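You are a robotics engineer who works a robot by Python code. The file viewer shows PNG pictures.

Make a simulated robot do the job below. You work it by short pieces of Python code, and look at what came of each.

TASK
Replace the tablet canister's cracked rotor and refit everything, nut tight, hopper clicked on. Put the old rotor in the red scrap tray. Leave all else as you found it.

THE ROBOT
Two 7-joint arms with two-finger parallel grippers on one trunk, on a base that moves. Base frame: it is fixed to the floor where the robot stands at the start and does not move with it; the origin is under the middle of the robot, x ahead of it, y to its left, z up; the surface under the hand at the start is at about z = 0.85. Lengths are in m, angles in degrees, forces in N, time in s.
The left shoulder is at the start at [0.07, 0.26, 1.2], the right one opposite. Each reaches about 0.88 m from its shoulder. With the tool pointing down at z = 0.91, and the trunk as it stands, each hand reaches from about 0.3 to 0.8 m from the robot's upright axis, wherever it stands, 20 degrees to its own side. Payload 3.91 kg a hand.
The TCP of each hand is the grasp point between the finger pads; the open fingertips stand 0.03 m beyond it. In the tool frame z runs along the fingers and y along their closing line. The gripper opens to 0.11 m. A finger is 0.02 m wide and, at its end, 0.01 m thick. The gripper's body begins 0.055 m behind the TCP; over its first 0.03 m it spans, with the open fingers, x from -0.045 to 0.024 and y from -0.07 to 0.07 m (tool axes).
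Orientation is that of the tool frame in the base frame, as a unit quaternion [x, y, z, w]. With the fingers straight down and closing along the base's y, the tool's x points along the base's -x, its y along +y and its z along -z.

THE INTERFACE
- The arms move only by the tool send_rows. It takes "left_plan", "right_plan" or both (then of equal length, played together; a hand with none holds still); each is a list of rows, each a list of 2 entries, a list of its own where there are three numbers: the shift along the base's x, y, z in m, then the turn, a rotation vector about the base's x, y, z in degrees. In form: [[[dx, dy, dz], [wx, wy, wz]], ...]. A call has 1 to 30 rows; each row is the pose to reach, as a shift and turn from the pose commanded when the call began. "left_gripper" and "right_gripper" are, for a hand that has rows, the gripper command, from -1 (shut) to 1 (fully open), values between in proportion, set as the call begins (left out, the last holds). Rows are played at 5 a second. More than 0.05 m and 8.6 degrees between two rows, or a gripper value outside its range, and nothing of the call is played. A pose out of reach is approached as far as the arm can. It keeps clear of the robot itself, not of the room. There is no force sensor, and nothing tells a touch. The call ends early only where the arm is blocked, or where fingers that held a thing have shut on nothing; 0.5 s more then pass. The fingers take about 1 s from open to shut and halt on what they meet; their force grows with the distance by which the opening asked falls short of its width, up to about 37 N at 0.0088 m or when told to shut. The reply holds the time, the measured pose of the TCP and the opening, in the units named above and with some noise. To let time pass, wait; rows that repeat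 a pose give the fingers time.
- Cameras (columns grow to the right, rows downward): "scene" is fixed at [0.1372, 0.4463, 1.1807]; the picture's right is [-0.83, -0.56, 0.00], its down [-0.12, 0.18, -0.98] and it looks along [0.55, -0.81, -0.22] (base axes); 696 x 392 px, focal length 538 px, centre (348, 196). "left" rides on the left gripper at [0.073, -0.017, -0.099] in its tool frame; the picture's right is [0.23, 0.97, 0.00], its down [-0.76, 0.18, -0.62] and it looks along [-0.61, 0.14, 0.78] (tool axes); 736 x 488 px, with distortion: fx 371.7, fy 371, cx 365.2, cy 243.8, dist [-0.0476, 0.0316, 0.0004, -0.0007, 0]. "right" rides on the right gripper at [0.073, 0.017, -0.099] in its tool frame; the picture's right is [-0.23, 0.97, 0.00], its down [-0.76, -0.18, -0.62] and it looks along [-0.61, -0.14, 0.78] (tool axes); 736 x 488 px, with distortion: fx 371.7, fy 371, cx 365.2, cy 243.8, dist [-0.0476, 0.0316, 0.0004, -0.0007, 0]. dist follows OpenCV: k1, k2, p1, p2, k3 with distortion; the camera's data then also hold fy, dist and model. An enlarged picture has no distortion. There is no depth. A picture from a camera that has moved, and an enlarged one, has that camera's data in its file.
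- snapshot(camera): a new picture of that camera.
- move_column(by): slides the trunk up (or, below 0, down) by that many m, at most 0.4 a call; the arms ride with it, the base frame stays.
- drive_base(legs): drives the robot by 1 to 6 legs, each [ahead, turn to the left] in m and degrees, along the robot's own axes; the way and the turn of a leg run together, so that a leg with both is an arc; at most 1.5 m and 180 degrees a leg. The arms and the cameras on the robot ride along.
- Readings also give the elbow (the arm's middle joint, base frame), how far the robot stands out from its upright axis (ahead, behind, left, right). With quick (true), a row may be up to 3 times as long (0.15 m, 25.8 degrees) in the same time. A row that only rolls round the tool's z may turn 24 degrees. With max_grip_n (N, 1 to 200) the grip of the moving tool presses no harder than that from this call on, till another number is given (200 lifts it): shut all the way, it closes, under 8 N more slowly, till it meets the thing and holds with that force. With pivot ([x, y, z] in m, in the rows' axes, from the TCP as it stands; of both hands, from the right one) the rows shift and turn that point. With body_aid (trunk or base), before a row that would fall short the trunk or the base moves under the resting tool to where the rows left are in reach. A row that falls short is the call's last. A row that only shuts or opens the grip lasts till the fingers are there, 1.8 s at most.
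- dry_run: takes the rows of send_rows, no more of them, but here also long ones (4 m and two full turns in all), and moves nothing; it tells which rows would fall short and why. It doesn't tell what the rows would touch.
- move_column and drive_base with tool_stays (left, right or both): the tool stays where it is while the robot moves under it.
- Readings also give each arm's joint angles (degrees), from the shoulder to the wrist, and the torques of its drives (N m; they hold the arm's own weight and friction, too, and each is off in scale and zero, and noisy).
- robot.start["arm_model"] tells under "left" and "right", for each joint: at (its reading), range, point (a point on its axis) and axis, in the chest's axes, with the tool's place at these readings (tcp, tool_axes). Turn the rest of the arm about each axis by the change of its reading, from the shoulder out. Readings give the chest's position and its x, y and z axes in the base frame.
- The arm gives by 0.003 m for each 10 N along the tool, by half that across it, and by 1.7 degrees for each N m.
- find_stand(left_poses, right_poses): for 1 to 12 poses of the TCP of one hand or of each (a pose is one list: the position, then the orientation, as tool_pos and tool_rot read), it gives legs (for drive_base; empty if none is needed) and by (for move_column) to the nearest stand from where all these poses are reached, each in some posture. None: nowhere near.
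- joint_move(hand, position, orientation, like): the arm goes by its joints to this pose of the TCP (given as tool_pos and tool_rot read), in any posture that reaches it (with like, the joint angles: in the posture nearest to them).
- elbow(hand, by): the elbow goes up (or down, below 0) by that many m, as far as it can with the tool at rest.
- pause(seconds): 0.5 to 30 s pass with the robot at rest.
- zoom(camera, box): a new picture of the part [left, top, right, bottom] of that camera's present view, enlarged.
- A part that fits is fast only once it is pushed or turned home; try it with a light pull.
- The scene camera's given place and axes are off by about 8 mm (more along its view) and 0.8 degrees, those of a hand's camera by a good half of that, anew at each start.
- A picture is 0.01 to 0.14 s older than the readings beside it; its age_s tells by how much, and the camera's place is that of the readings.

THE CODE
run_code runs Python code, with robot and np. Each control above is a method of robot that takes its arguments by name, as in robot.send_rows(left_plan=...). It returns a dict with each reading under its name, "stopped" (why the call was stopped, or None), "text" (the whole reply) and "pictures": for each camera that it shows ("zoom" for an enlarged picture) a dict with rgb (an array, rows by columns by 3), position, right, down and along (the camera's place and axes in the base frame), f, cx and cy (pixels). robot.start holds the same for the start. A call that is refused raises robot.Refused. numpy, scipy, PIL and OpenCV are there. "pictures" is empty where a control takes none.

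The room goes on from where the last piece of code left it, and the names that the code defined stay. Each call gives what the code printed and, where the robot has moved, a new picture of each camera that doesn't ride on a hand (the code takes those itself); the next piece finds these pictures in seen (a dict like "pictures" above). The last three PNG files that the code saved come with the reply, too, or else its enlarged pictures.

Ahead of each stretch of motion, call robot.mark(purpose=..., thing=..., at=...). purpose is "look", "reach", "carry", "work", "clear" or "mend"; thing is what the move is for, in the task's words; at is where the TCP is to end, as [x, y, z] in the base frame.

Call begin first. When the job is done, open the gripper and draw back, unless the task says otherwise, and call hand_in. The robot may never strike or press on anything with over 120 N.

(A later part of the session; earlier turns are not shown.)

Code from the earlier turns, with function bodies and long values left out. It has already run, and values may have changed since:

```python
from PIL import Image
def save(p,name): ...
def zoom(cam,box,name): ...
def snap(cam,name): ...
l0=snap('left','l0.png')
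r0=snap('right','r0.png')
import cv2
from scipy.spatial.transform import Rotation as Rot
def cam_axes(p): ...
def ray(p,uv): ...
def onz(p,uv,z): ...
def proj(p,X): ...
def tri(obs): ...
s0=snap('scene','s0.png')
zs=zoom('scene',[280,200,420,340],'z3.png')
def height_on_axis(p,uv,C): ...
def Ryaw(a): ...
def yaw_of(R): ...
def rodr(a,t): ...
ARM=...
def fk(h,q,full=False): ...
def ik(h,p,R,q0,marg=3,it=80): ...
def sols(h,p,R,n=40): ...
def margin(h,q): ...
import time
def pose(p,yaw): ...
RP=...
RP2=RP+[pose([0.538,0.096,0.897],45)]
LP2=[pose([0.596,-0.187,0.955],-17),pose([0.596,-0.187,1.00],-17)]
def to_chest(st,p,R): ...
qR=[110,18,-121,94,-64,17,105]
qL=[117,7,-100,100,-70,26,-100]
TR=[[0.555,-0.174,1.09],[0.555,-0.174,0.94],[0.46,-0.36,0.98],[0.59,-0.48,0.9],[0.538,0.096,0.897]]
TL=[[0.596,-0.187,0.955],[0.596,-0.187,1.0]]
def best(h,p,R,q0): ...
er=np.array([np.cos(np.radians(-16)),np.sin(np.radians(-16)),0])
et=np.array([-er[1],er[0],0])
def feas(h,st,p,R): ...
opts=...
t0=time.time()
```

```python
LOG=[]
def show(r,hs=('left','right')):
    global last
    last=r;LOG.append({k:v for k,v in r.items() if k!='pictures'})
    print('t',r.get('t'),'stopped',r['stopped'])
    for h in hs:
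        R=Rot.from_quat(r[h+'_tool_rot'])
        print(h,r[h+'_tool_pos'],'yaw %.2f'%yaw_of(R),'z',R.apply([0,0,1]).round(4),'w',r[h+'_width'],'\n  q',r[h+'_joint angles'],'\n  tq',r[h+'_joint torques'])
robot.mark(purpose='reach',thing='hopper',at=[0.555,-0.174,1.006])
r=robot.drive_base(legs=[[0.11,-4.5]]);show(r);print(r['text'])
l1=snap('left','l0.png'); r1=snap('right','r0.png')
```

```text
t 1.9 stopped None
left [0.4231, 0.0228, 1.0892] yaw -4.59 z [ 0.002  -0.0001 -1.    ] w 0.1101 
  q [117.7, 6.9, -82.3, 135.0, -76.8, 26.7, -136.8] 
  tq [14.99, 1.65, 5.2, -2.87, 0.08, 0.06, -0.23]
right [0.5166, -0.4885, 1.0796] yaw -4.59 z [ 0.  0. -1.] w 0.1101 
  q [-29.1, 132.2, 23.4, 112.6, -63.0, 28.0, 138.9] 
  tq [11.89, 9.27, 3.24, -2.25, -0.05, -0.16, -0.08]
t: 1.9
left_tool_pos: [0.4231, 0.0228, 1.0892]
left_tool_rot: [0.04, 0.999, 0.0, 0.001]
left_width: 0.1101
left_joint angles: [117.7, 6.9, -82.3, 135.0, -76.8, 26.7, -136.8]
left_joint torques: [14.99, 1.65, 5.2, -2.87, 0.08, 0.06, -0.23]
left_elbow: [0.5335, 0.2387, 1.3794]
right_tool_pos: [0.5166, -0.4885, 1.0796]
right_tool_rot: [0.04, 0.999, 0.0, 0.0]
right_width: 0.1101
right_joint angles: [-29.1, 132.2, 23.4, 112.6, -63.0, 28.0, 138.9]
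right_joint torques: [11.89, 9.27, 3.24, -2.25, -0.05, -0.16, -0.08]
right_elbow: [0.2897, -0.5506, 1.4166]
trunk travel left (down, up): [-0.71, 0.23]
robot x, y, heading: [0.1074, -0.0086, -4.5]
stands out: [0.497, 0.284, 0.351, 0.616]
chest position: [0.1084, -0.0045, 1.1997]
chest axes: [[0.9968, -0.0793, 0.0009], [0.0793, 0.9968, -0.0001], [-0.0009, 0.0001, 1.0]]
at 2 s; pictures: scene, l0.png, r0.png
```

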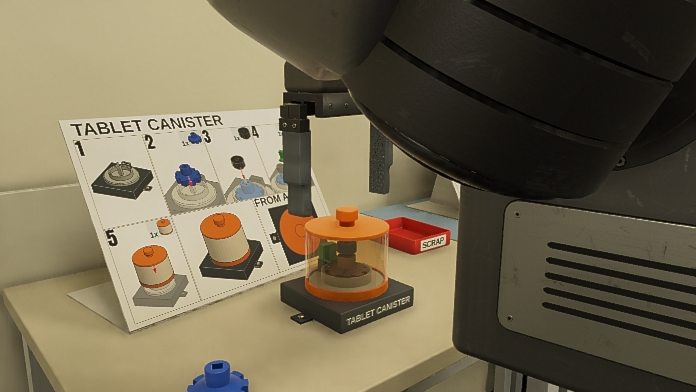

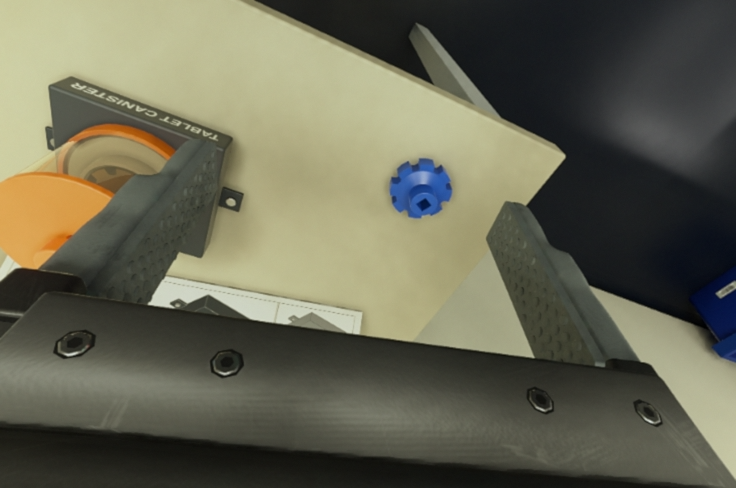

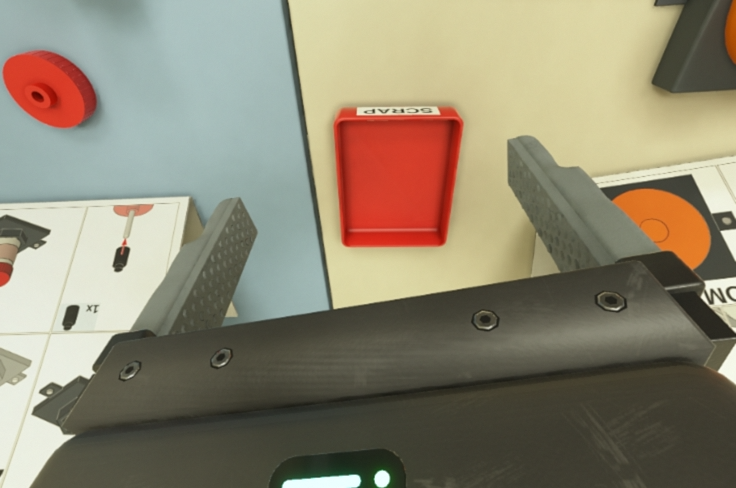

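```python
zl1_rot=zoom('left',[360,148,482,229],'z1.png')
zl1_can=zoom('left',[0,60,300,280],'z2.png')
ST=(0.1084,-0.0045,-4.55,1.2)
def fkb(h,q):
    p,R,pts,J=fk(h,q,True);Rz=Rot.from_euler('z',ST[2],degrees=True);o=np.array([ST[0],ST[1],ST[3]])
    return Rz.apply(p)+o,Rz*Rot.from_matrix(R),Rz.apply(pts)+o,np.vstack([Rz.as_matrix()@J[:3],Rz.as_matrix()@J[3:]])
for p in [[0.555,-0.174,1.07],[0.555,-0.174,0.94],[0.49,-0.35,0.98],[0.49,-0.35,1.09],[0.5,-0.34,0.98],[0.6,-0.48,0.9],[0.538,0.096,0.897],[0.53,-0.04,0.885]]:
    m,q=best('right',*to_chest(ST,p,Ryaw(20)),qR);print(p,m,None if q is None else q.round())
m,qT=best('right',*to_chest(ST,[0.555,-0.174,1.07],Ryaw(25)),qR)
q0=np.array(last['right_joint angles'])
for s in np.linspace(0,1,11):
    p,R,pts,J=fkb('right',q0+(qT-q0)*s);print(p,R.apply([0,0,1]),pts[3])
print(tri([(l1,(361,311)),(s0,(130,332))]))
for a,b in [((321,184),(340,108)),((316,198),(335,122)),((425,204),(463,122)),((410,298),(446,246)),((318,297),(343,246))]: print(tri([(r0,a),(r1,b)]))
```

```text
[0.555, -0.174, 1.07] 25 [ 129.   17. -119.  116.  -59.   27.  162.]
[0.555, -0.174, 0.94] 25 [ 111.   16. -121.  116.  -59.    8.  162.]
[0.49, -0.35, 0.98] 12 [ 118.   48. -120.  132.  -72.    8.  146.]
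[0.49, -0.35, 1.09] 12 [ 138.   46. -124.  130.  -72.   27.  144.]
[0.5, -0.34, 0.98] 12 [ 117.   46. -119.  130.  -71.    9.  146.]
[0.6, -0.48, 0.9] 16 [ 108.   48. -130.   93.  -63.   11.  108.]
[0.538, 0.096, 0.897] 0 [  98.  -22. -109.   80.  -70.   11.  168.]
[0.53, -0.04, 0.885] 20 [ 100.   -3. -114.  105.  -64.    3.  172.]
[ 0.5154 -0.4889  1.0797] [ 0.0003  0.0006 -1.    ] [ 0.2882 -0.5524  1.4164]
[ 0.4739 -0.5426  1.0763] [ 0.1003  0.1191 -0.9878] [ 0.2066 -0.597   1.3852]
[ 0.4492 -0.5522  1.0439] [ 0.19    0.282  -0.9404] [ 0.1543 -0.6284  1.3229]
[ 0.4532 -0.5201  1.0039] [ 0.2448  0.4624 -0.8522] [ 0.1426 -0.6456  1.2473]
[ 0.4802 -0.4552  0.9776] [ 0.2357  0.6273 -0.7422] [ 0.1728 -0.6479  1.1792]
[ 0.5131 -0.3707  0.9748] [ 0.1523  0.743  -0.6517] [ 0.2361 -0.6352  1.1372]
[ 0.5355 -0.2831  0.9908] [ 0.0173  0.7802 -0.6253] [ 0.3158 -0.6077  1.1333]
[ 0.5414 -0.209   1.0126] [-0.1151  0.7197 -0.6846] [ 0.392  -0.5662  1.17  ]
[ 0.5383 -0.1621  1.0297] [-0.1819  0.5576 -0.8099] [ 0.4462 -0.5123  1.2405]
[ 0.5399 -0.1504  1.0439] [-0.1418  0.3076 -0.9409] [ 0.4658 -0.4482  1.3305]
[ 0.555 -0.174  1.07 ] [ 0.  0. -1.] [ 0.4459 -0.3768  1.4222]
(array([0.7359, 0.0656, 0.8506]), [0.003502158114883196, 0.0035021581148832978])
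(array([ 0.5407, -0.5187,  0.8454]), [0.0004547006548614328, 0.00045470065486144073])
(array([ 0.5458, -0.524 ,  0.8622]), [0.0006364715898804817, 0.0006364715898805128])
(array([ 0.5805, -0.4191,  0.858 ]), [0.00040755892039685056, 0.00040755892039679993])
(array([ 0.7236, -0.4567,  0.8482]), [0.0007301832910394816, 0.0007301832910396402])
(array([ 0.6658, -0.5588,  0.8778]), [0.0009020350877111994, 0.0009020350877112934])
at 2 s; pictures: z1.png, z2.png
```

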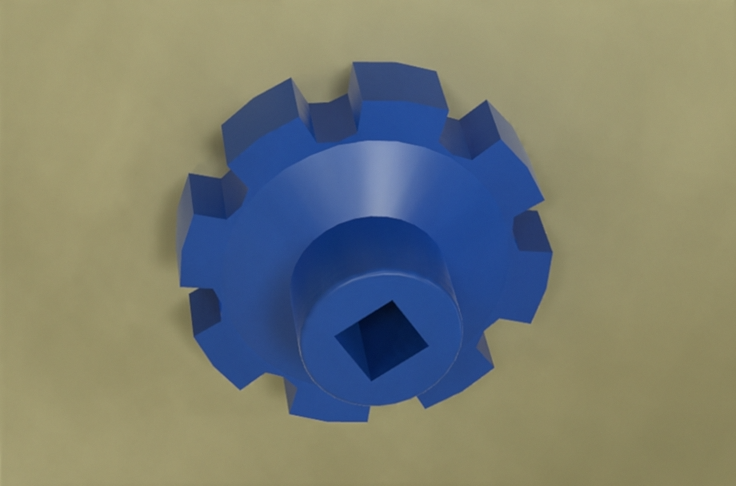

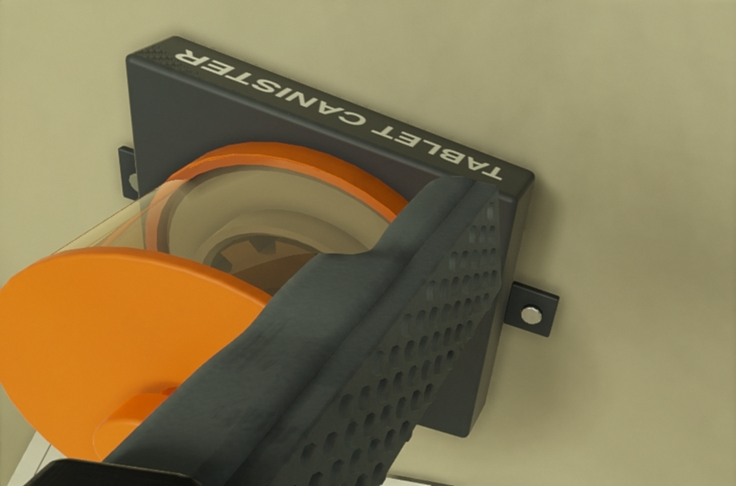

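```python
def pathinfo(qT):
    out=[]
    for s in np.linspace(0,1,21):
        p,R,pts,J=fkb('right',q0+(qT-q0)*s)
        tips=p+R.apply([[0,0.065,0.03],[0,-0.065,0.03],[0.1,0.02,-0.09]])
        dr=np.maximum(0,np.linalg.norm(tips[:,:2]-[0.555,-0.174],axis=1)-0.06);dz=np.maximum(0,tips[:,2]-0.995)
        out.append([p[2],np.hypot(dr,dz).min(),np.degrees(np.arccos(-R.apply([0,0,1])[2])),p[0]])
    o=np.array(out);return o[:,0].min().round(3),o[:,1].min().round(3),o[:,2].max().round(),o[:,3].min().round(3),o[:,3].max().round(3)
for p in [[0.555,-0.174,1.12],[0.555,-0.174,1.16],[0.555,-0.22,1.12],[0.555,-0.26,1.12],[0.555,-0.26,1.15],[0.555,-0.33,1.12]]:
    for seed in [[110,30,-90,116,-80,20,150],[125,25,-110,116,-68,27,150],[140,15,-135,116,-45,30,160]]:
        q,ok=ik('right',*to_chest(ST,p,Ryaw(30)),seed,marg=6)
        print(p,ok,q.round(),pathinfo(q))
```

```text
[0.555, -0.174, 1.12] True [ 125.   20. -102.  112.  -78.   30.  147.] (np.float64(0.991), np.float64(0.006), np.float64(48.0), np.float64(0.444), np.float64(0.555))
[0.555, -0.174, 1.12] True [ 129.   19. -109.  113.  -71.   32.  148.] (np.float64(0.993), np.float64(0.004), np.float64(50.0), np.float64(0.446), np.float64(0.555))
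[0.555, -0.174, 1.12] True [ 143.   12. -132.  114.  -44.   37.  153.] (np.float64(0.997), np.float64(0.0), np.float64(59.0), np.float64(0.455), np.float64(0.555))
[0.555, -0.174, 1.16] True [ 131.   19. -104.  109.  -78.   36.  144.] (np.float64(1.006), np.float64(0.026), np.float64(50.0), np.float64(0.447), np.float64(0.555))
[0.555, -0.174, 1.16] True [ 133.   19. -108.  109.  -73.   38.  145.] (np.float64(1.008), np.float64(0.022), np.float64(52.0), np.float64(0.448), np.float64(0.555))
[0.555, -0.174, 1.16] True [ 147.   12. -131.  112.  -46.   43.  151.] (np.float64(1.011), np.float64(0.005), np.float64(60.0), np.float64(0.457), np.float64(0.555))
[0.555, -0.22, 1.12] True [ 126.   26. -105.  114.  -78.   30.  142.] (np.float64(0.992), np.float64(0.035), np.float64(45.0), np.float64(0.439), np.float64(0.555))
[0.555, -0.22, 1.12] True [ 130.   25. -111.  114.  -72.   32.  143.] (np.float64(0.993), np.float64(0.026), np.float64(47.0), np.float64(0.441), np.float64(0.555))
[0.555, -0.22, 1.12] True [ 144.   17. -136.  116.  -45.   36.  148.] (np.float64(0.993), np.float64(0.0), np.float64(56.0), np.float64(0.451), np.float64(0.555))
[0.555, -0.26, 1.12] True [ 128.   31. -109.  115.  -78.   30.  137.] (np.float64(0.991), np.float64(0.048), np.float64(43.0), np.float64(0.435), np.float64(0.555))
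[0.555, -0.26, 1.12] True [ 131.   30. -114.  115.  -74.   31.  137.] (np.float64(0.991), np.float64(0.049), np.float64(45.0), np.float64(0.436), np.float64(0.555))
[0.555, -0.26, 1.12] True [ 146.   21. -140.  117.  -46.   36.  142.] (np.float64(0.988), np.float64(0.0), np.float64(54.0), np.float64(0.446), np.float64(0.555))
[0.555, -0.26, 1.15] True [ 133.   30. -111.  112.  -78.   35.  135.] (np.float64(1.002), np.float64(0.067), np.float64(45.0), np.float64(0.437), np.float64(0.555))
[0.555, -0.26, 1.15] True [ 135.   30. -113.  113.  -76.   35.  135.] (np.float64(1.002), np.float64(0.063), np.float64(46.0), np.float64(0.437), np.float64(0.555))
[0.555, -0.26, 1.15] True [ 149.   21. -140.  115.  -48.   40.  140.] (np.float64(0.999), np.float64(0.0), np.float64(56.0), np.float64(0.447), np.float64(0.555))
[0.555, -0.33, 1.12] True [ 133.   38. -118.  114.  -77.   30.  126.] (np.float64(0.987), np.float64(0.053), np.float64(41.0), np.float64(0.427), np.float64(0.555))
[0.555, -0.33, 1.12] True [ 133.   38. -118.  114.  -77.   30.  126.] (np.float64(0.987), np.float64(0.053), np.float64(41.0), np.float64(0.427), np.float64(0.555))
[0.555, -0.33, 1.12] True [ 146.   30. -141.  115.  -56.   35.  130.] (np.float64(0.979), np.float64(0.037), np.float64(48.0), np.float64(0.434), np.float64(0.555))
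at 2 s; pictures: none, as the robot has not moved
```

```python
robot.mark(purpose='reach',thing='hopper',at=[0.555,-0.174,1.006])
try:
    r=robot.joint_move(hand='right',position=[0.555,-0.27,1.11],orientation=list(map(float,Ryaw(30).as_quat())),like=[128,31,-111,115,-76,30,137]);show(r);print(r['text'][-400:])
    r2=snap('right','r0.png')
except robot.Refused as e: print(e)
```

```text
t 7.6 stopped None
left [0.4252, 0.0222, 1.0871] yaw -4.59 z [ 0.002  -0.0001 -1.    ] w 0.1101 
  q [117.8, 6.9, -82.3, 134.9, -76.8, 26.7, -136.9] 
  tq [14.99, 2.12, 5.1, -3.08, 0.14, 0.11, -0.25]
right [0.5549, -0.2694, 1.1103] yaw 30.13 z [ 0.  0. -1.] w 0.1101 
  q [130.9, 31.6, -115.1, 116.2, -72.8, 29.8, 136.9] 
  tq [14.78, -2.38, 3.84, -1.93, -0.15, -0.14, -0.1]
1, 116.2, -72.8, 29.8, 136.9]
right_joint torques: [14.78, -2.38, 3.84, -1.93, -0.15, -0.14, -0.1]
right_elbow: [0.4065, -0.4662, 1.4111]
trunk travel left (down, up): [-0.71, 0.23]
robot x, y, heading: [0.1075, -0.0086, -4.6]
stands out: [0.516, 0.284, 0.351, 0.509]
chest position: [0.1093, -0.0048, 1.1989]
chest axes: [[0.9968, -0.0793, -0.0002], [0.0793, 0.9968, -0.0001], [0.0002, 0.0001, 1.0]]
at 8 s; pictures: scene, r0.png
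```

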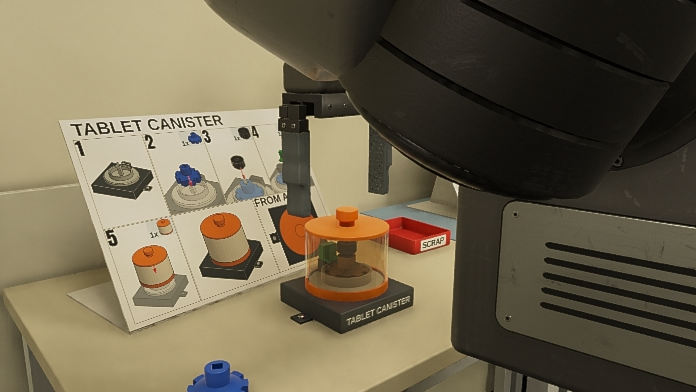

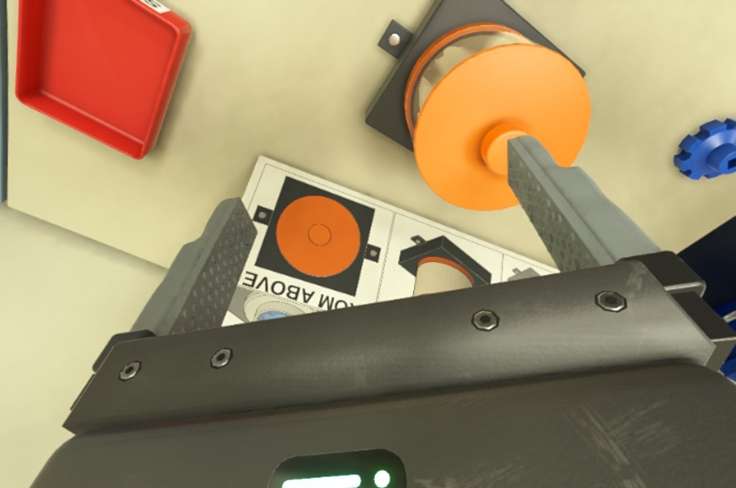

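```python
zf_r_open=[zoom('right',[170,170,292,251],'f1.png'),zoom('right',[470,120,592,201],'f2.png')]
zr2=zoom('right',[350,0,680,219],'z1.png')
CMD={'right':[np.array([0.555,-0.27,1.11]),Ryaw(30)],'left':[np.array([0.4243,0.0222,1.0878]),Ryaw(-4.55)]}
def g_of(w): return float(np.clip(w/0.055-1,-1,1))
def to_rows(h,poses):
    p0,Rc=CMD[h]
    return [[list(map(float,p-p0)),list(map(float,(R*Rc.inv()).as_rotvec(degrees=True)))] for p,R in poses]
def ease(n,ramp=0.3):
    t=(np.arange(n*20)+0.5)/(n*20);v=np.minimum(1,np.minimum(t,1-t)/ramp);v=np.sin(v*np.pi/2)
    s=np.cumsum(v)/v.sum();return s[19::20]
def path(h,pts,R1=None,dyaw=None,v=0.15,w=35,n=None,rwin=(0,1),blend=0.03,start=None):
    p0,Rc=start or CMD[h];P=[p0]+[np.array(p,float) for p in pts]
    # polyline with rounded corners
    D=[P[0]]
    for i in range(1,len(P)-1):
        a=P[i-1]-P[i];b=P[i+1]-P[i];la=np.linalg.norm(a);lb=np.linalg.norm(b)
        A=P[i]+a/la*min(blend,la/2);B=P[i]+b/lb*min(blend,lb/2)
        for t in np.linspace(0,1,12): D.append((1-t)**2*A+2*t*(1-t)*P[i]+t*t*B)
    D.append(P[-1]);D=np.array(D);L=np.r_[0,np.cumsum(np.linalg.norm(np.diff(D,axis=0),axis=1)+1e-12)]
    rv=np.zeros(3)
    if R1 is not None: rv=(R1*Rc.inv()).as_rotvec(degrees=True)
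    if dyaw is not None: rv=np.array([0,0,dyaw],float)
    if n is None: n=int(np.ceil(max(L[-1]/v,np.linalg.norm(rv)/w/(rwin[1]-rwin[0]))*5*1.28));n=max(n,2)
    out=[]
    for s in ease(n):
        p=np.array([np.interp(s*L[-1],L,D[:,k]) for k in range(3)])
        sr=np.clip((s-rwin[0])/(rwin[1]-rwin[0]),0,1)
        out.append((p,Rot.from_rotvec(rv*sr,degrees=True)*Rc))
    return out
def run(plans,grip={},dry=False,quiet=False,**kw):
    n=max(len(v) for v in plans.values())
    plans={h:v+[v[-1]]*(n-len(v)) for h,v in plans.items()}
    a={h+'_plan':to_rows(h,v) for h,v in plans.items()}
    d=robot.dry_run(**a)
    if dry or 'would fall short: row' in d['text']:
        print('DRY',n,d['text']);return None
    for h,g in grip.items(): a[h+'_gripper']=g
    r=robot.send_rows(**a,**kw)
    for h,v in plans.items(): CMD[h]=[v[-1][0].copy(),v[-1][1]]
    show(r,() if quiet else tuple(plans))
    LOG[-1]['cmd']={h:(CMD[h][0].copy(),CMD[h][1]) for h in CMD}
    for h in plans: print('  err mm',((np.array(r[h+'_tool_pos'])-CMD[h][0])*1000).round(1),'deg',(Rot.from_quat(r[h+'_tool_rot'])*CMD[h][1].inv()).as_rotvec(degrees=True).round(2),'chest',r['chest position'])
    ex=[k for k in r if k not in robot.start]
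    if ex: print({k:r[k] for k in ex})
    return r
r=run({'right':path('right',[[0.555,-0.174,1.045]])},{'right':g_of(0.06)})
r3=snap('right','r0.png');zs3=zoom('scene',[290,170,406,250],'z2.png');zr3=zoom('right',[270,90,500,242],'z3.png')
```

```text
t 9.1 stopped None
right [0.5566, -0.1732, 1.0431] yaw 29.91 z [-0.0014 -0.0024 -1.    ] w 0.0604 
  q [121.7, 18.5, -112.8, 116.1, -66.2, 21.8, 151.6] 
  tq [16.36, 0.34, 4.01, -1.99, -0.05, 0.06, -0.12]
  err mm [ 1.6  0.8 -1.9] deg [-0.14  0.08 -0.09] chest [0.1092, -0.0053, 1.1988]
{"right joints allow a turn about the tool's z of": [20.0, -330.0]}
at 9 s; pictures: scene, r0.png, z2.png, z3.png
```

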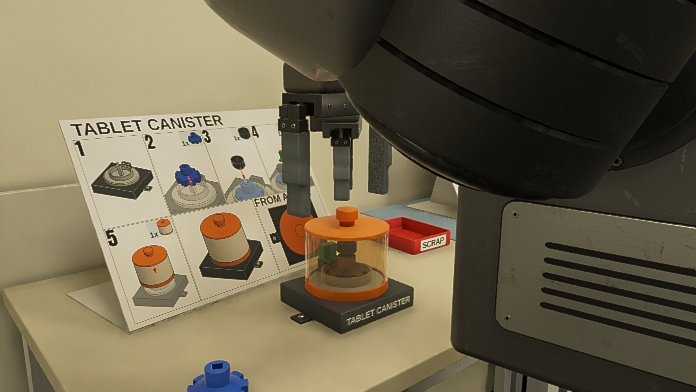

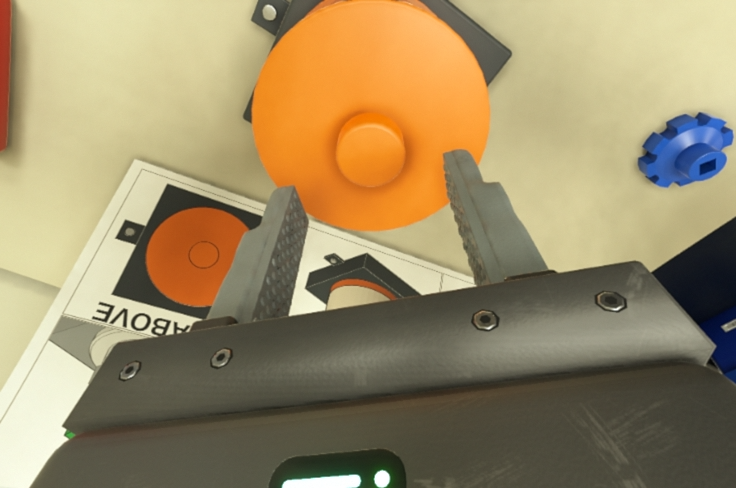

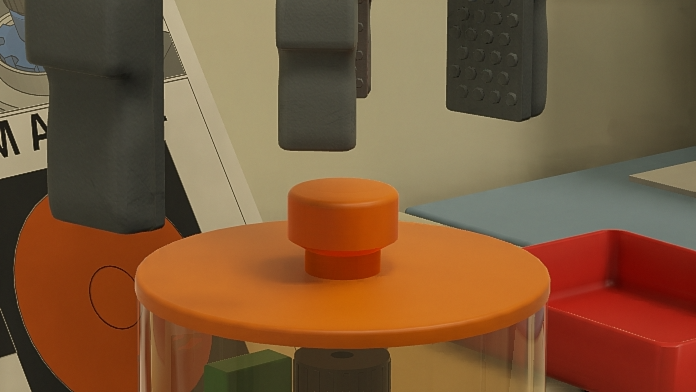

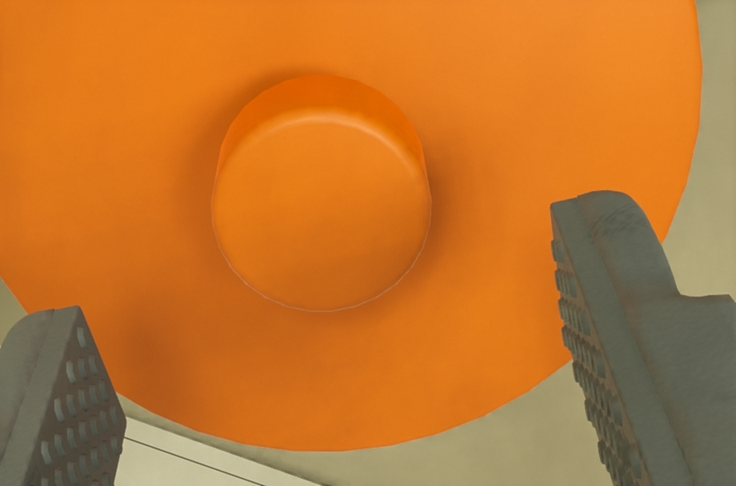

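```python
CAMT={'right':(np.array([0.073,0.017,-0.099]),None),'left':(np.array([0.073,-0.017,-0.099]),None)}
def cam_in_tool(p,r,h):
    R=Rot.from_quat(r[h+'_tool_rot']);return R.inv().apply(np.array(p['position'])-r[h+'_tool_pos']),R.inv()*Rot.from_matrix(cam_axes(p))
for p,rr in [(r0,robot.start),(r1,LOG[0]),(r2,LOG[1]),(r3,LOG[2])]:
    a,b=cam_in_tool(p,rr,'right');print(a,b.as_rotvec(degrees=True))
for p,rr in [(l0,robot.start),(l1,LOG[0])]:
    a,b=cam_in_tool(p,rr,'left');print(a,b.as_rotvec(degrees=True))
def toolcam(p,h):
    q={k:v for k,v in p.items() if k!='rgb'};a,b=CAMT[h];m=b.as_matrix()
    q.update(position=a,right=m[:,0],down=m[:,1],along=m[:,2]);return q
CAMT['right']=(CAMT['right'][0],Rot.concatenate([cam_in_tool(p,rr,'right')[1] for p,rr in [(r0,robot.start),(r1,LOG[0]),(r2,LOG[1]),(r3,LOG[2])]]).mean())
CAMT['left']=(CAMT['left'][0],Rot.concatenate([cam_in_tool(p,rr,'left')[1] for p,rr in [(l0,robot.start),(l1,LOG[0])]]).mean())
t=toolcam(zr3,'right')
for uv in [(79,306),(126,418),(551,204)]: print(onz(t,uv,0.03))
for z in [0.045,0.048,0.051]: print('knob',onz(t,(321,213),z),onz(t,(211,213),z),onz(t,(431,213),z))
print(proj(zs3,CMD['right'][0]+CMD['right'][1].apply([[0.01,0.04,0.03],[-0.01,0.04,0.03],[0.01,-0.03,0.03],[-0.01,-0.03,0.03]])))
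zr3_rot=zoom('right',[614,110,736,191],'z1.png')
zr3_scr=zoom('right',[220,0,342,81],'z2.png')
Image.fromarray(np.hstack([zf_r_open[0]['rgb'],zf_r_open[1]['rgb']])).save('z3.png')
```

```text
[ 0.076   0.0186 -0.0978] [-27.5276 -34.4544  98.9057]
[ 0.0753  0.0175 -0.0972] [-27.4444 -34.4368  98.7526]
[ 0.074   0.0187 -0.098 ] [-27.4708 -34.5085  98.9033]
[ 0.0741  0.0186 -0.0984] [-27.3127 -34.4331  98.7351]
[ 0.0733 -0.0176 -0.0982] [-32.5767 -25.8392  73.8539]
[ 0.0708 -0.0171 -0.0965] [-32.4924 -25.6423  73.6301]
[ 0.0084 -0.0268  0.03  ]
[-0.0092 -0.0265  0.03  ]
[0.0086 0.032  0.03  ]
knob [0.0067 0.004  0.045 ] [ 0.01   -0.0101  0.045 ] [0.0034 0.0181 0.045 ]
knob [0.0053 0.0037 0.048 ] [ 0.0087 -0.0107  0.048 ] [0.002  0.0182 0.048 ]
knob [0.004  0.0035 0.051 ] [ 0.0074 -0.0113  0.051 ] [0.0005 0.0182 0.051 ]
[[375.6144 156.5432]
 [303.2212 155.3922]
 [389.4359 103.6413]
 [323.2189 102.6792]]
at 9 s; pictures: z1.png, z2.png, z3.png
```

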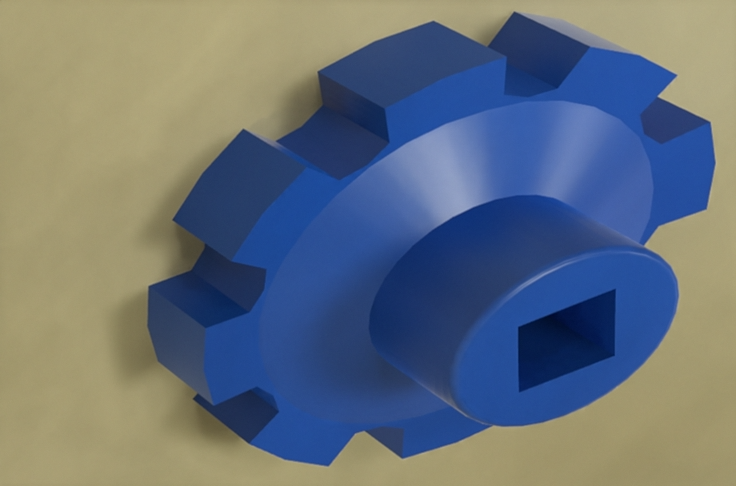

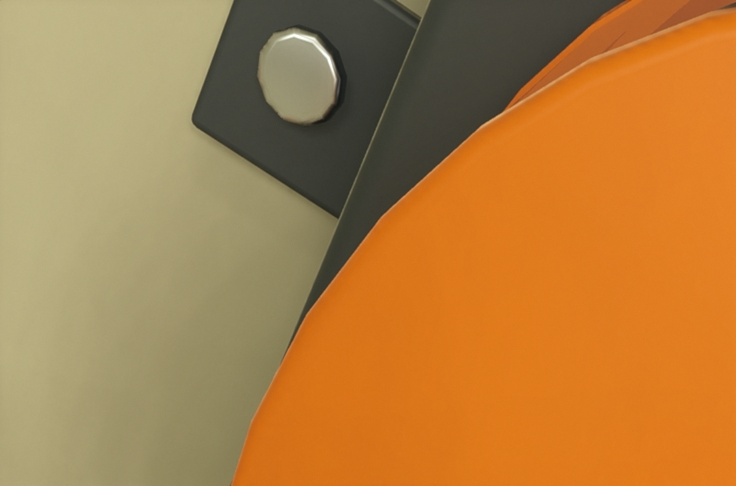

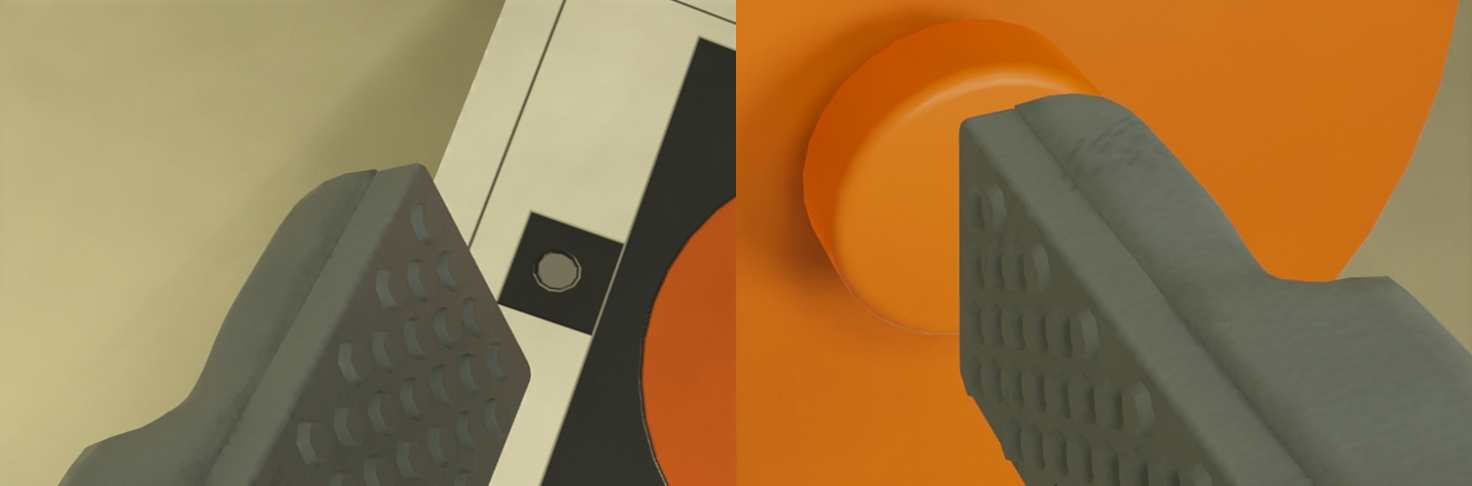

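```python
C=np.array([0.5504,-0.1755])
def at(xy,z): return np.array([xy[0],xy[1],z],float)
def hold(h,n=1): return [(CMD[h][0].copy(),CMD[h][1])]*n
def mark(purpose,thing,p): robot.mark(purpose=purpose,thing=thing,at=[float(x) for x in p])
mark('reach','hopper',at(C,1.012))
run({'right':path('right',[at(C,1.032),at(C,1.012)],v=0.06)})
zs4=zoom('scene',[290,170,406,250],'z1.png');zr4=zoom('right',[270,90,500,242],'z2.png')
run({'right':hold('right')},{'right':-1})
zs5=zoom('scene',[290,170,406,250],'z1.png');zr5=zoom('right',[270,110,500,262],'z3.png');zs5b=zoom('scene',[290,245,406,310],'a.png')
save(zs5,'z1.png');save(zr4,'z2.png');save(zr5,'z3.png')
```

```text
t 10.4 stopped None
right [0.5502, -0.1754, 1.0117] yaw 29.91 z [-0.0019 -0.0005 -1.    ] w 0.0604 
  q [118.5, 18.3, -114.9, 117.9, -64.2, 17.0, 153.0] 
  tq [15.87, 0.09, 3.83, -1.19, 0.0, -0.12, -0.14]
  err mm [-0.2  0.1 -0.3] deg [-0.03  0.11 -0.09] chest [0.1093, -0.0051, 1.1993]
{"right joints allow a turn about the tool's z of": [20.0, -330.0]}
t 11.4 stopped None
right [0.5511, -0.1747, 1.012] yaw 29.91 z [-0.0014 -0.0024 -1.    ] w 0.0305 
  q [118.4, 18.2, -115.0, 117.9, -64.2, 16.9, 153.1] 
  tq [15.79, 0.42, 3.74, -1.26, 0.11, 0.15, -0.19]
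  err mm [0.7 0.8 0. ] deg [-0.14  0.08 -0.09] chest [0.1093, -0.005, 1.1993]
{"right joints allow a turn about the tool's z of": [20.0, -330.0]}
at 11 s; pictures: scene, z1.png, z2.png, z3.png
```

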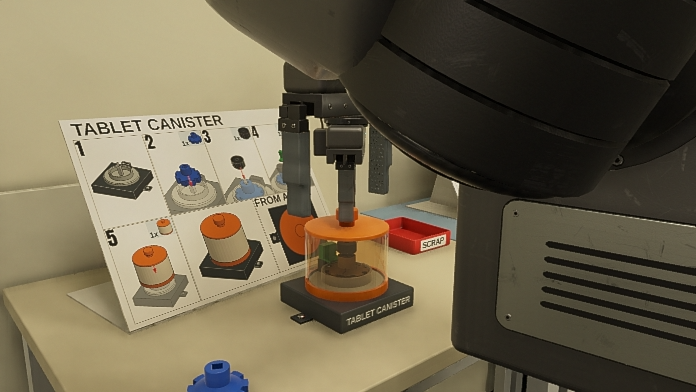

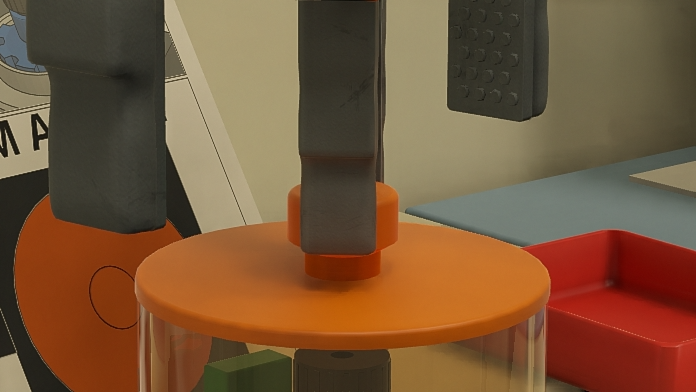

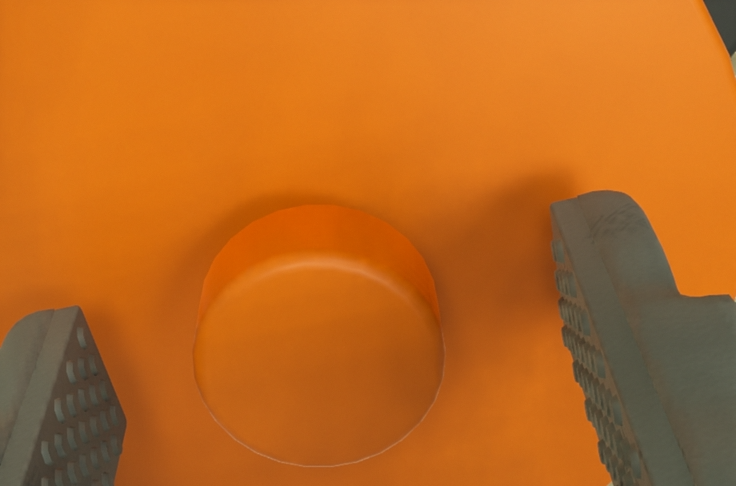

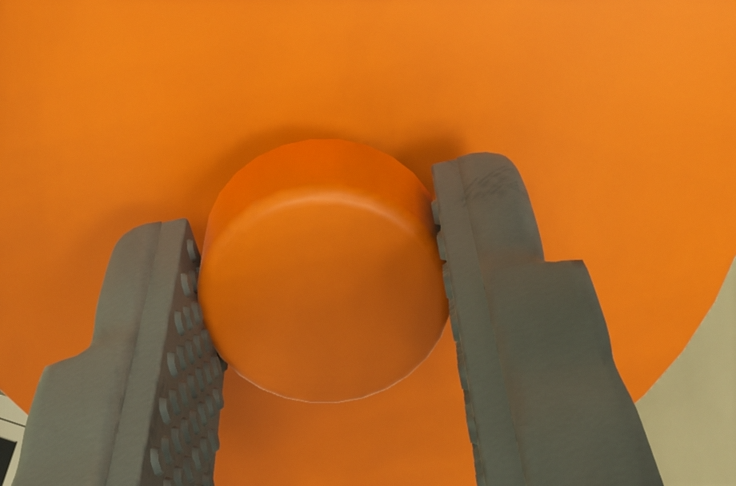

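```python
mark('work','hopper',at(C,1.032))
run({'right':path('right',[at(C,1.032)],v=0.025)})
zs6=zoom('scene',[260,180,440,320],'z1.png');zr6=zoom('right',[270,110,500,262],'z2.png');save(zs4,'z3.png')
```

```text
t 12.9 stopped None
right [0.5504, -0.1743, 1.0325] yaw 29.91 z [-0.0014 -0.0024 -1.    ] w 0.0305 
  q [120.6, 18.7, -113.6, 117.7, -65.3, 19.8, 152.7] 
  tq [16.69, -0.6, 4.23, -1.78, -0.13, 0.09, -0.17]
  err mm [0.  1.2 0.5] deg [-0.14  0.08 -0.09] chest [0.1093, -0.005, 1.1993]
{"right joints allow a turn about the tool's z of": [20.0, -330.0]}
at 13 s; pictures: scene, z1.png, z2.png, z3.png
```

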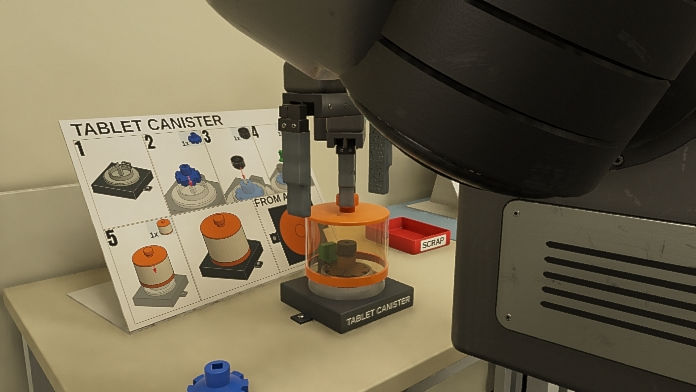

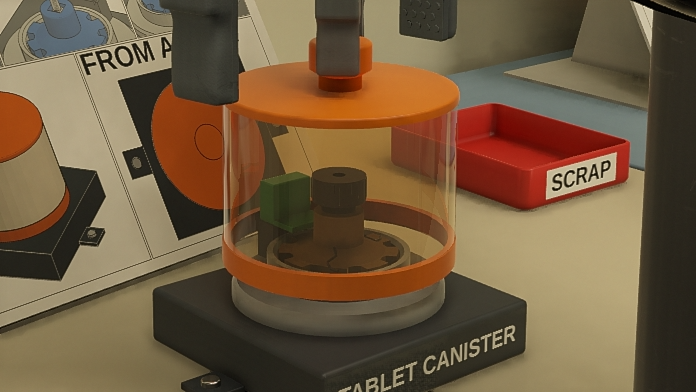

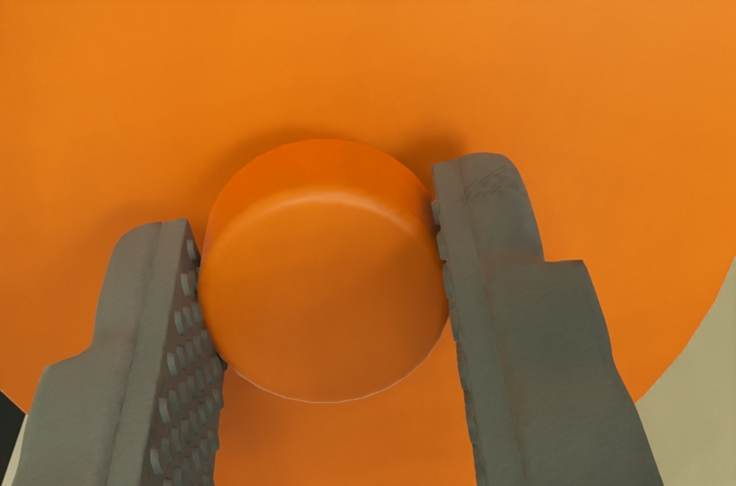

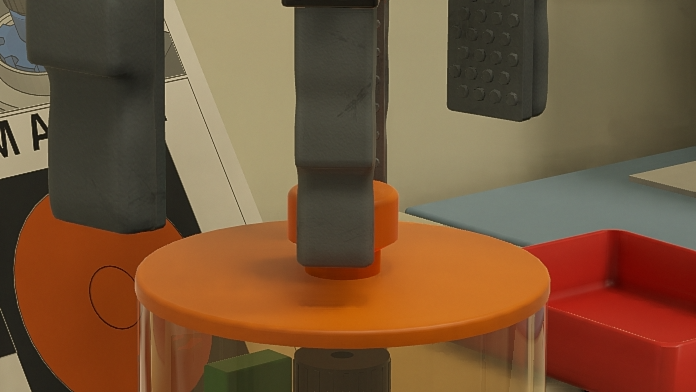

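```python
FL=onz(zs,(324,319),0.877)
print(FL,height_on_axis(zs,(324,376),FL[:2]))
HP=np.array([0.487,-0.347])
mark('carry','hopper',at(HP,0.985))
run({'right':path('right',[at(C,1.115),at(HP,1.115),at(HP,0.995)],v=0.14,blend=0.025)})
zs7=zoom('scene',[360,220,476,300],'z1.png');zs7b=zoom('scene',[290,230,406,295],'z2.png');r7=snap('right','r0.png')
```

```text
[ 0.5101 -0.0913  0.877 ] [ 0.5101 -0.0912  0.8481]
t 16.8 stopped None
right [0.4878, -0.3471, 0.9946] yaw 29.80 z [ 0.0005 -0.0019 -1.    ] w 0.0305 
  q [123.8, 46.2, -124.7, 133.0, -68.1, 10.5, 137.4] 
  tq [13.67, -4.24, 4.08, -1.01, 0.01, -0.09, -0.08]
  err mm [ 0.8 -0.1 -0.4] deg [-0.11 -0.03 -0.2 ] chest [0.1094, -0.0052, 1.1987]
{"right joints allow a turn about the tool's z of": [30.0, -310.0]}
at 17 s; pictures: scene, z1.png, z2.png, r0.png
```

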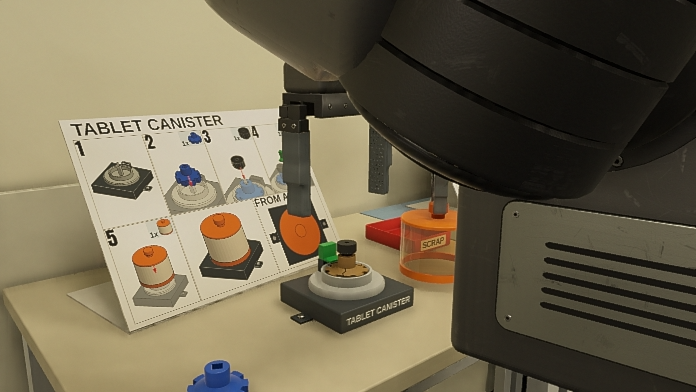

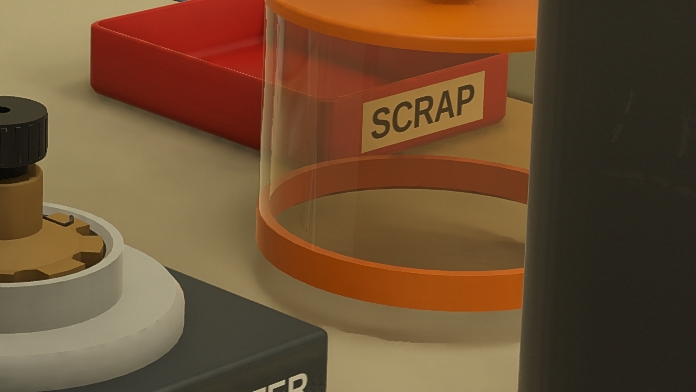

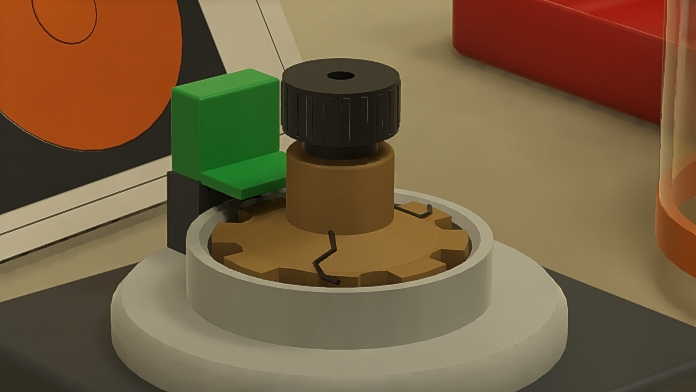

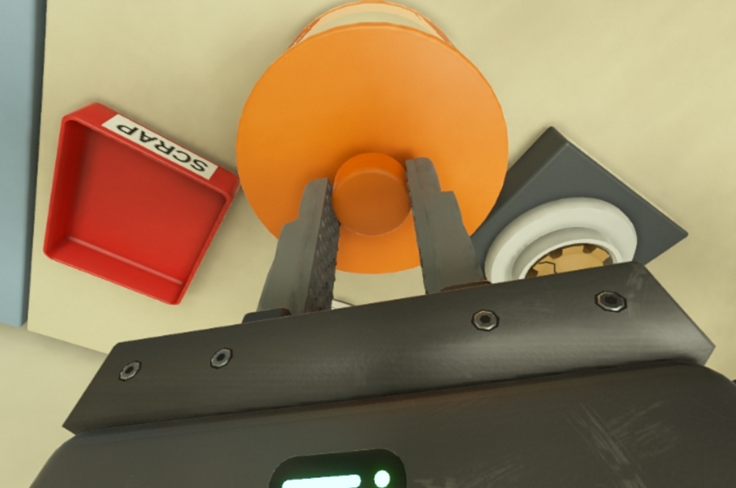

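```python
def shift(pa,pb,box,search=60):
    a=cv2.cvtColor(np.asarray(pa['rgb']).astype('uint8'),cv2.COLOR_RGB2BGR);b=cv2.cvtColor(np.asarray(pb['rgb']).astype('uint8'),cv2.COLOR_RGB2BGR)
    x0,y0,x1,y1=box;X0=max(0,x0-search);Y0=max(0,y0-search)
    m=cv2.matchTemplate(b[Y0:y1+search,X0:x1+search],a[y0:y1,x0:x1],cv2.TM_CCOEFF_NORMED)
    _,mx,_,(i,j)=cv2.minMaxLoc(m);di=dj=0
    if 0<i<m.shape[1]-1: di=(m[j,i-1]-m[j,i+1])/(2*(m[j,i-1]-2*m[j,i]+m[j,i+1]))
    if 0<j<m.shape[0]-1: dj=(m[j-1,i]-m[j+1,i])/(2*(m[j-1,i]-2*m[j,i]+m[j+1,i]))
    return round(float(X0+i+di-x0),1),round(float(Y0+j+dj-y0),1),round(mx,3)
run({'right':path('right',[at(HP,0.9832)],v=0.025)})
zs8=zoom('scene',[360,220,476,300],'z1.png')
print(shift(zs7,zs8,(250,215,420,315)),np.diff(proj(zs8,[at(HP+[-0.02,0.055],0.8618),at(HP+[-0.02,0.055],0.85)]),axis=0))
```

```text
t 18.0 stopped None
right [0.4887, -0.3471, 0.9821] yaw 29.80 z [ 0.0005 -0.0019 -1.    ] w 0.0305 
  q [121.9, 46.1, -125.1, 132.7, -67.6, 8.6, 137.1] 
  tq [13.46, -3.31, 3.56, -0.71, 0.03, -0.12, -0.15]
  err mm [ 1.7 -0.1 -1.1] deg [-0.11 -0.03 -0.2 ] chest [0.1094, -0.0052, 1.1987]
{"right joints allow a turn about the tool's z of": [30.0, -300.0]}
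(-0.7, 33.9, 0.668) [[-1.3109 34.4839]]
at 18 s; pictures: scene, z1.png
```

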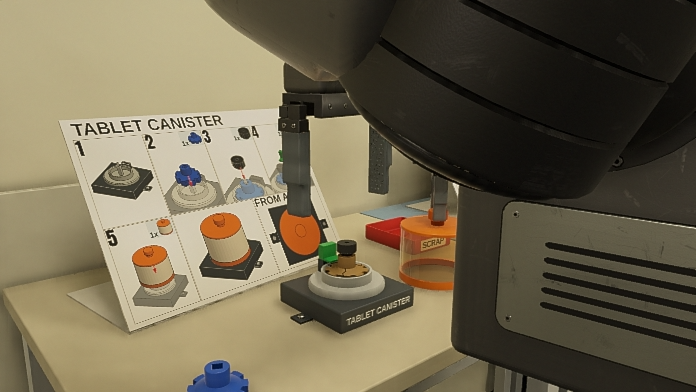

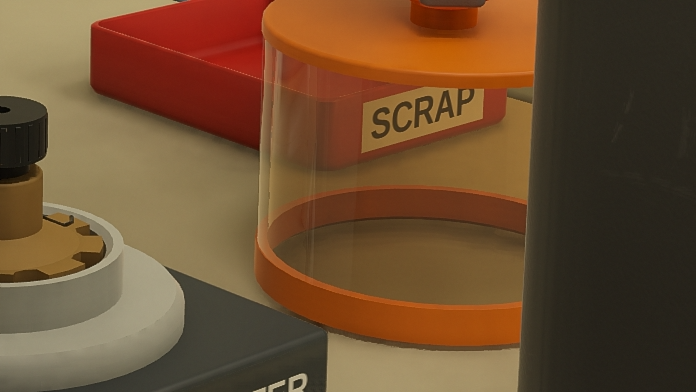

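```python
run({'right':path('right',[at(HP,0.9815)],n=1)})
zs9=zoom('scene',[360,220,476,300],'z1.png')
print(shift(zs8,zs9,(250,250,420,345)))
zr9=zoom('right',[270,110,500,262],'z2.png')
mark('clear','hopper',at(HP,1.03))
run({'right':hold('right')},{'right':g_of(0.05)})
zs10=zoom('scene',[360,220,476,300],'z1.png');zr10=zoom('right',[270,110,500,262],'z3.png')
print(shift(zs9,zs10,(250,250,420,345)),shift(zr9,zr10,(230,130,410,250)))
```

```text
t 18.7 stopped None
right [0.4883, -0.3477, 0.9815] yaw 29.80 z [-0.0014 -0.0024 -1.    ] w 0.0305 
  q [121.6, 46.0, -125.1, 132.7, -67.6, 8.3, 137.2] 
  tq [13.4, -3.34, 3.59, -0.67, 0.05, 0.07, -0.13]
  err mm [ 1.3 -0.7  0. ] deg [-0.14  0.08 -0.2 ] chest [0.1094, -0.0051, 1.1987]
{"right joints allow a turn about the tool's z of": [30.0, -300.0]}
(-1.1, 4.1, 0.877)
t 19.5 stopped None
right [0.4883, -0.3481, 0.9813] yaw 29.80 z [-0.0014 -0.0024 -1.    ] w 0.0506 
  q [121.5, 46.0, -125.1, 132.7, -67.6, 8.3, 137.1] 
  tq [13.61, -3.3, 3.57, -0.55, -0.04, -0.03, -0.15]
  err mm [ 1.3 -1.1 -0.2] deg [-0.14  0.08 -0.2 ] chest [0.1093, -0.0052, 1.1987]
{"right joints allow a turn about the tool's z of": [30.0, -300.0]}
(1.8, 0.0, 0.983) (-2.8, -4.6, 0.952)
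at 20 s; pictures: scene, z2.png, z1.png, z3.png
```

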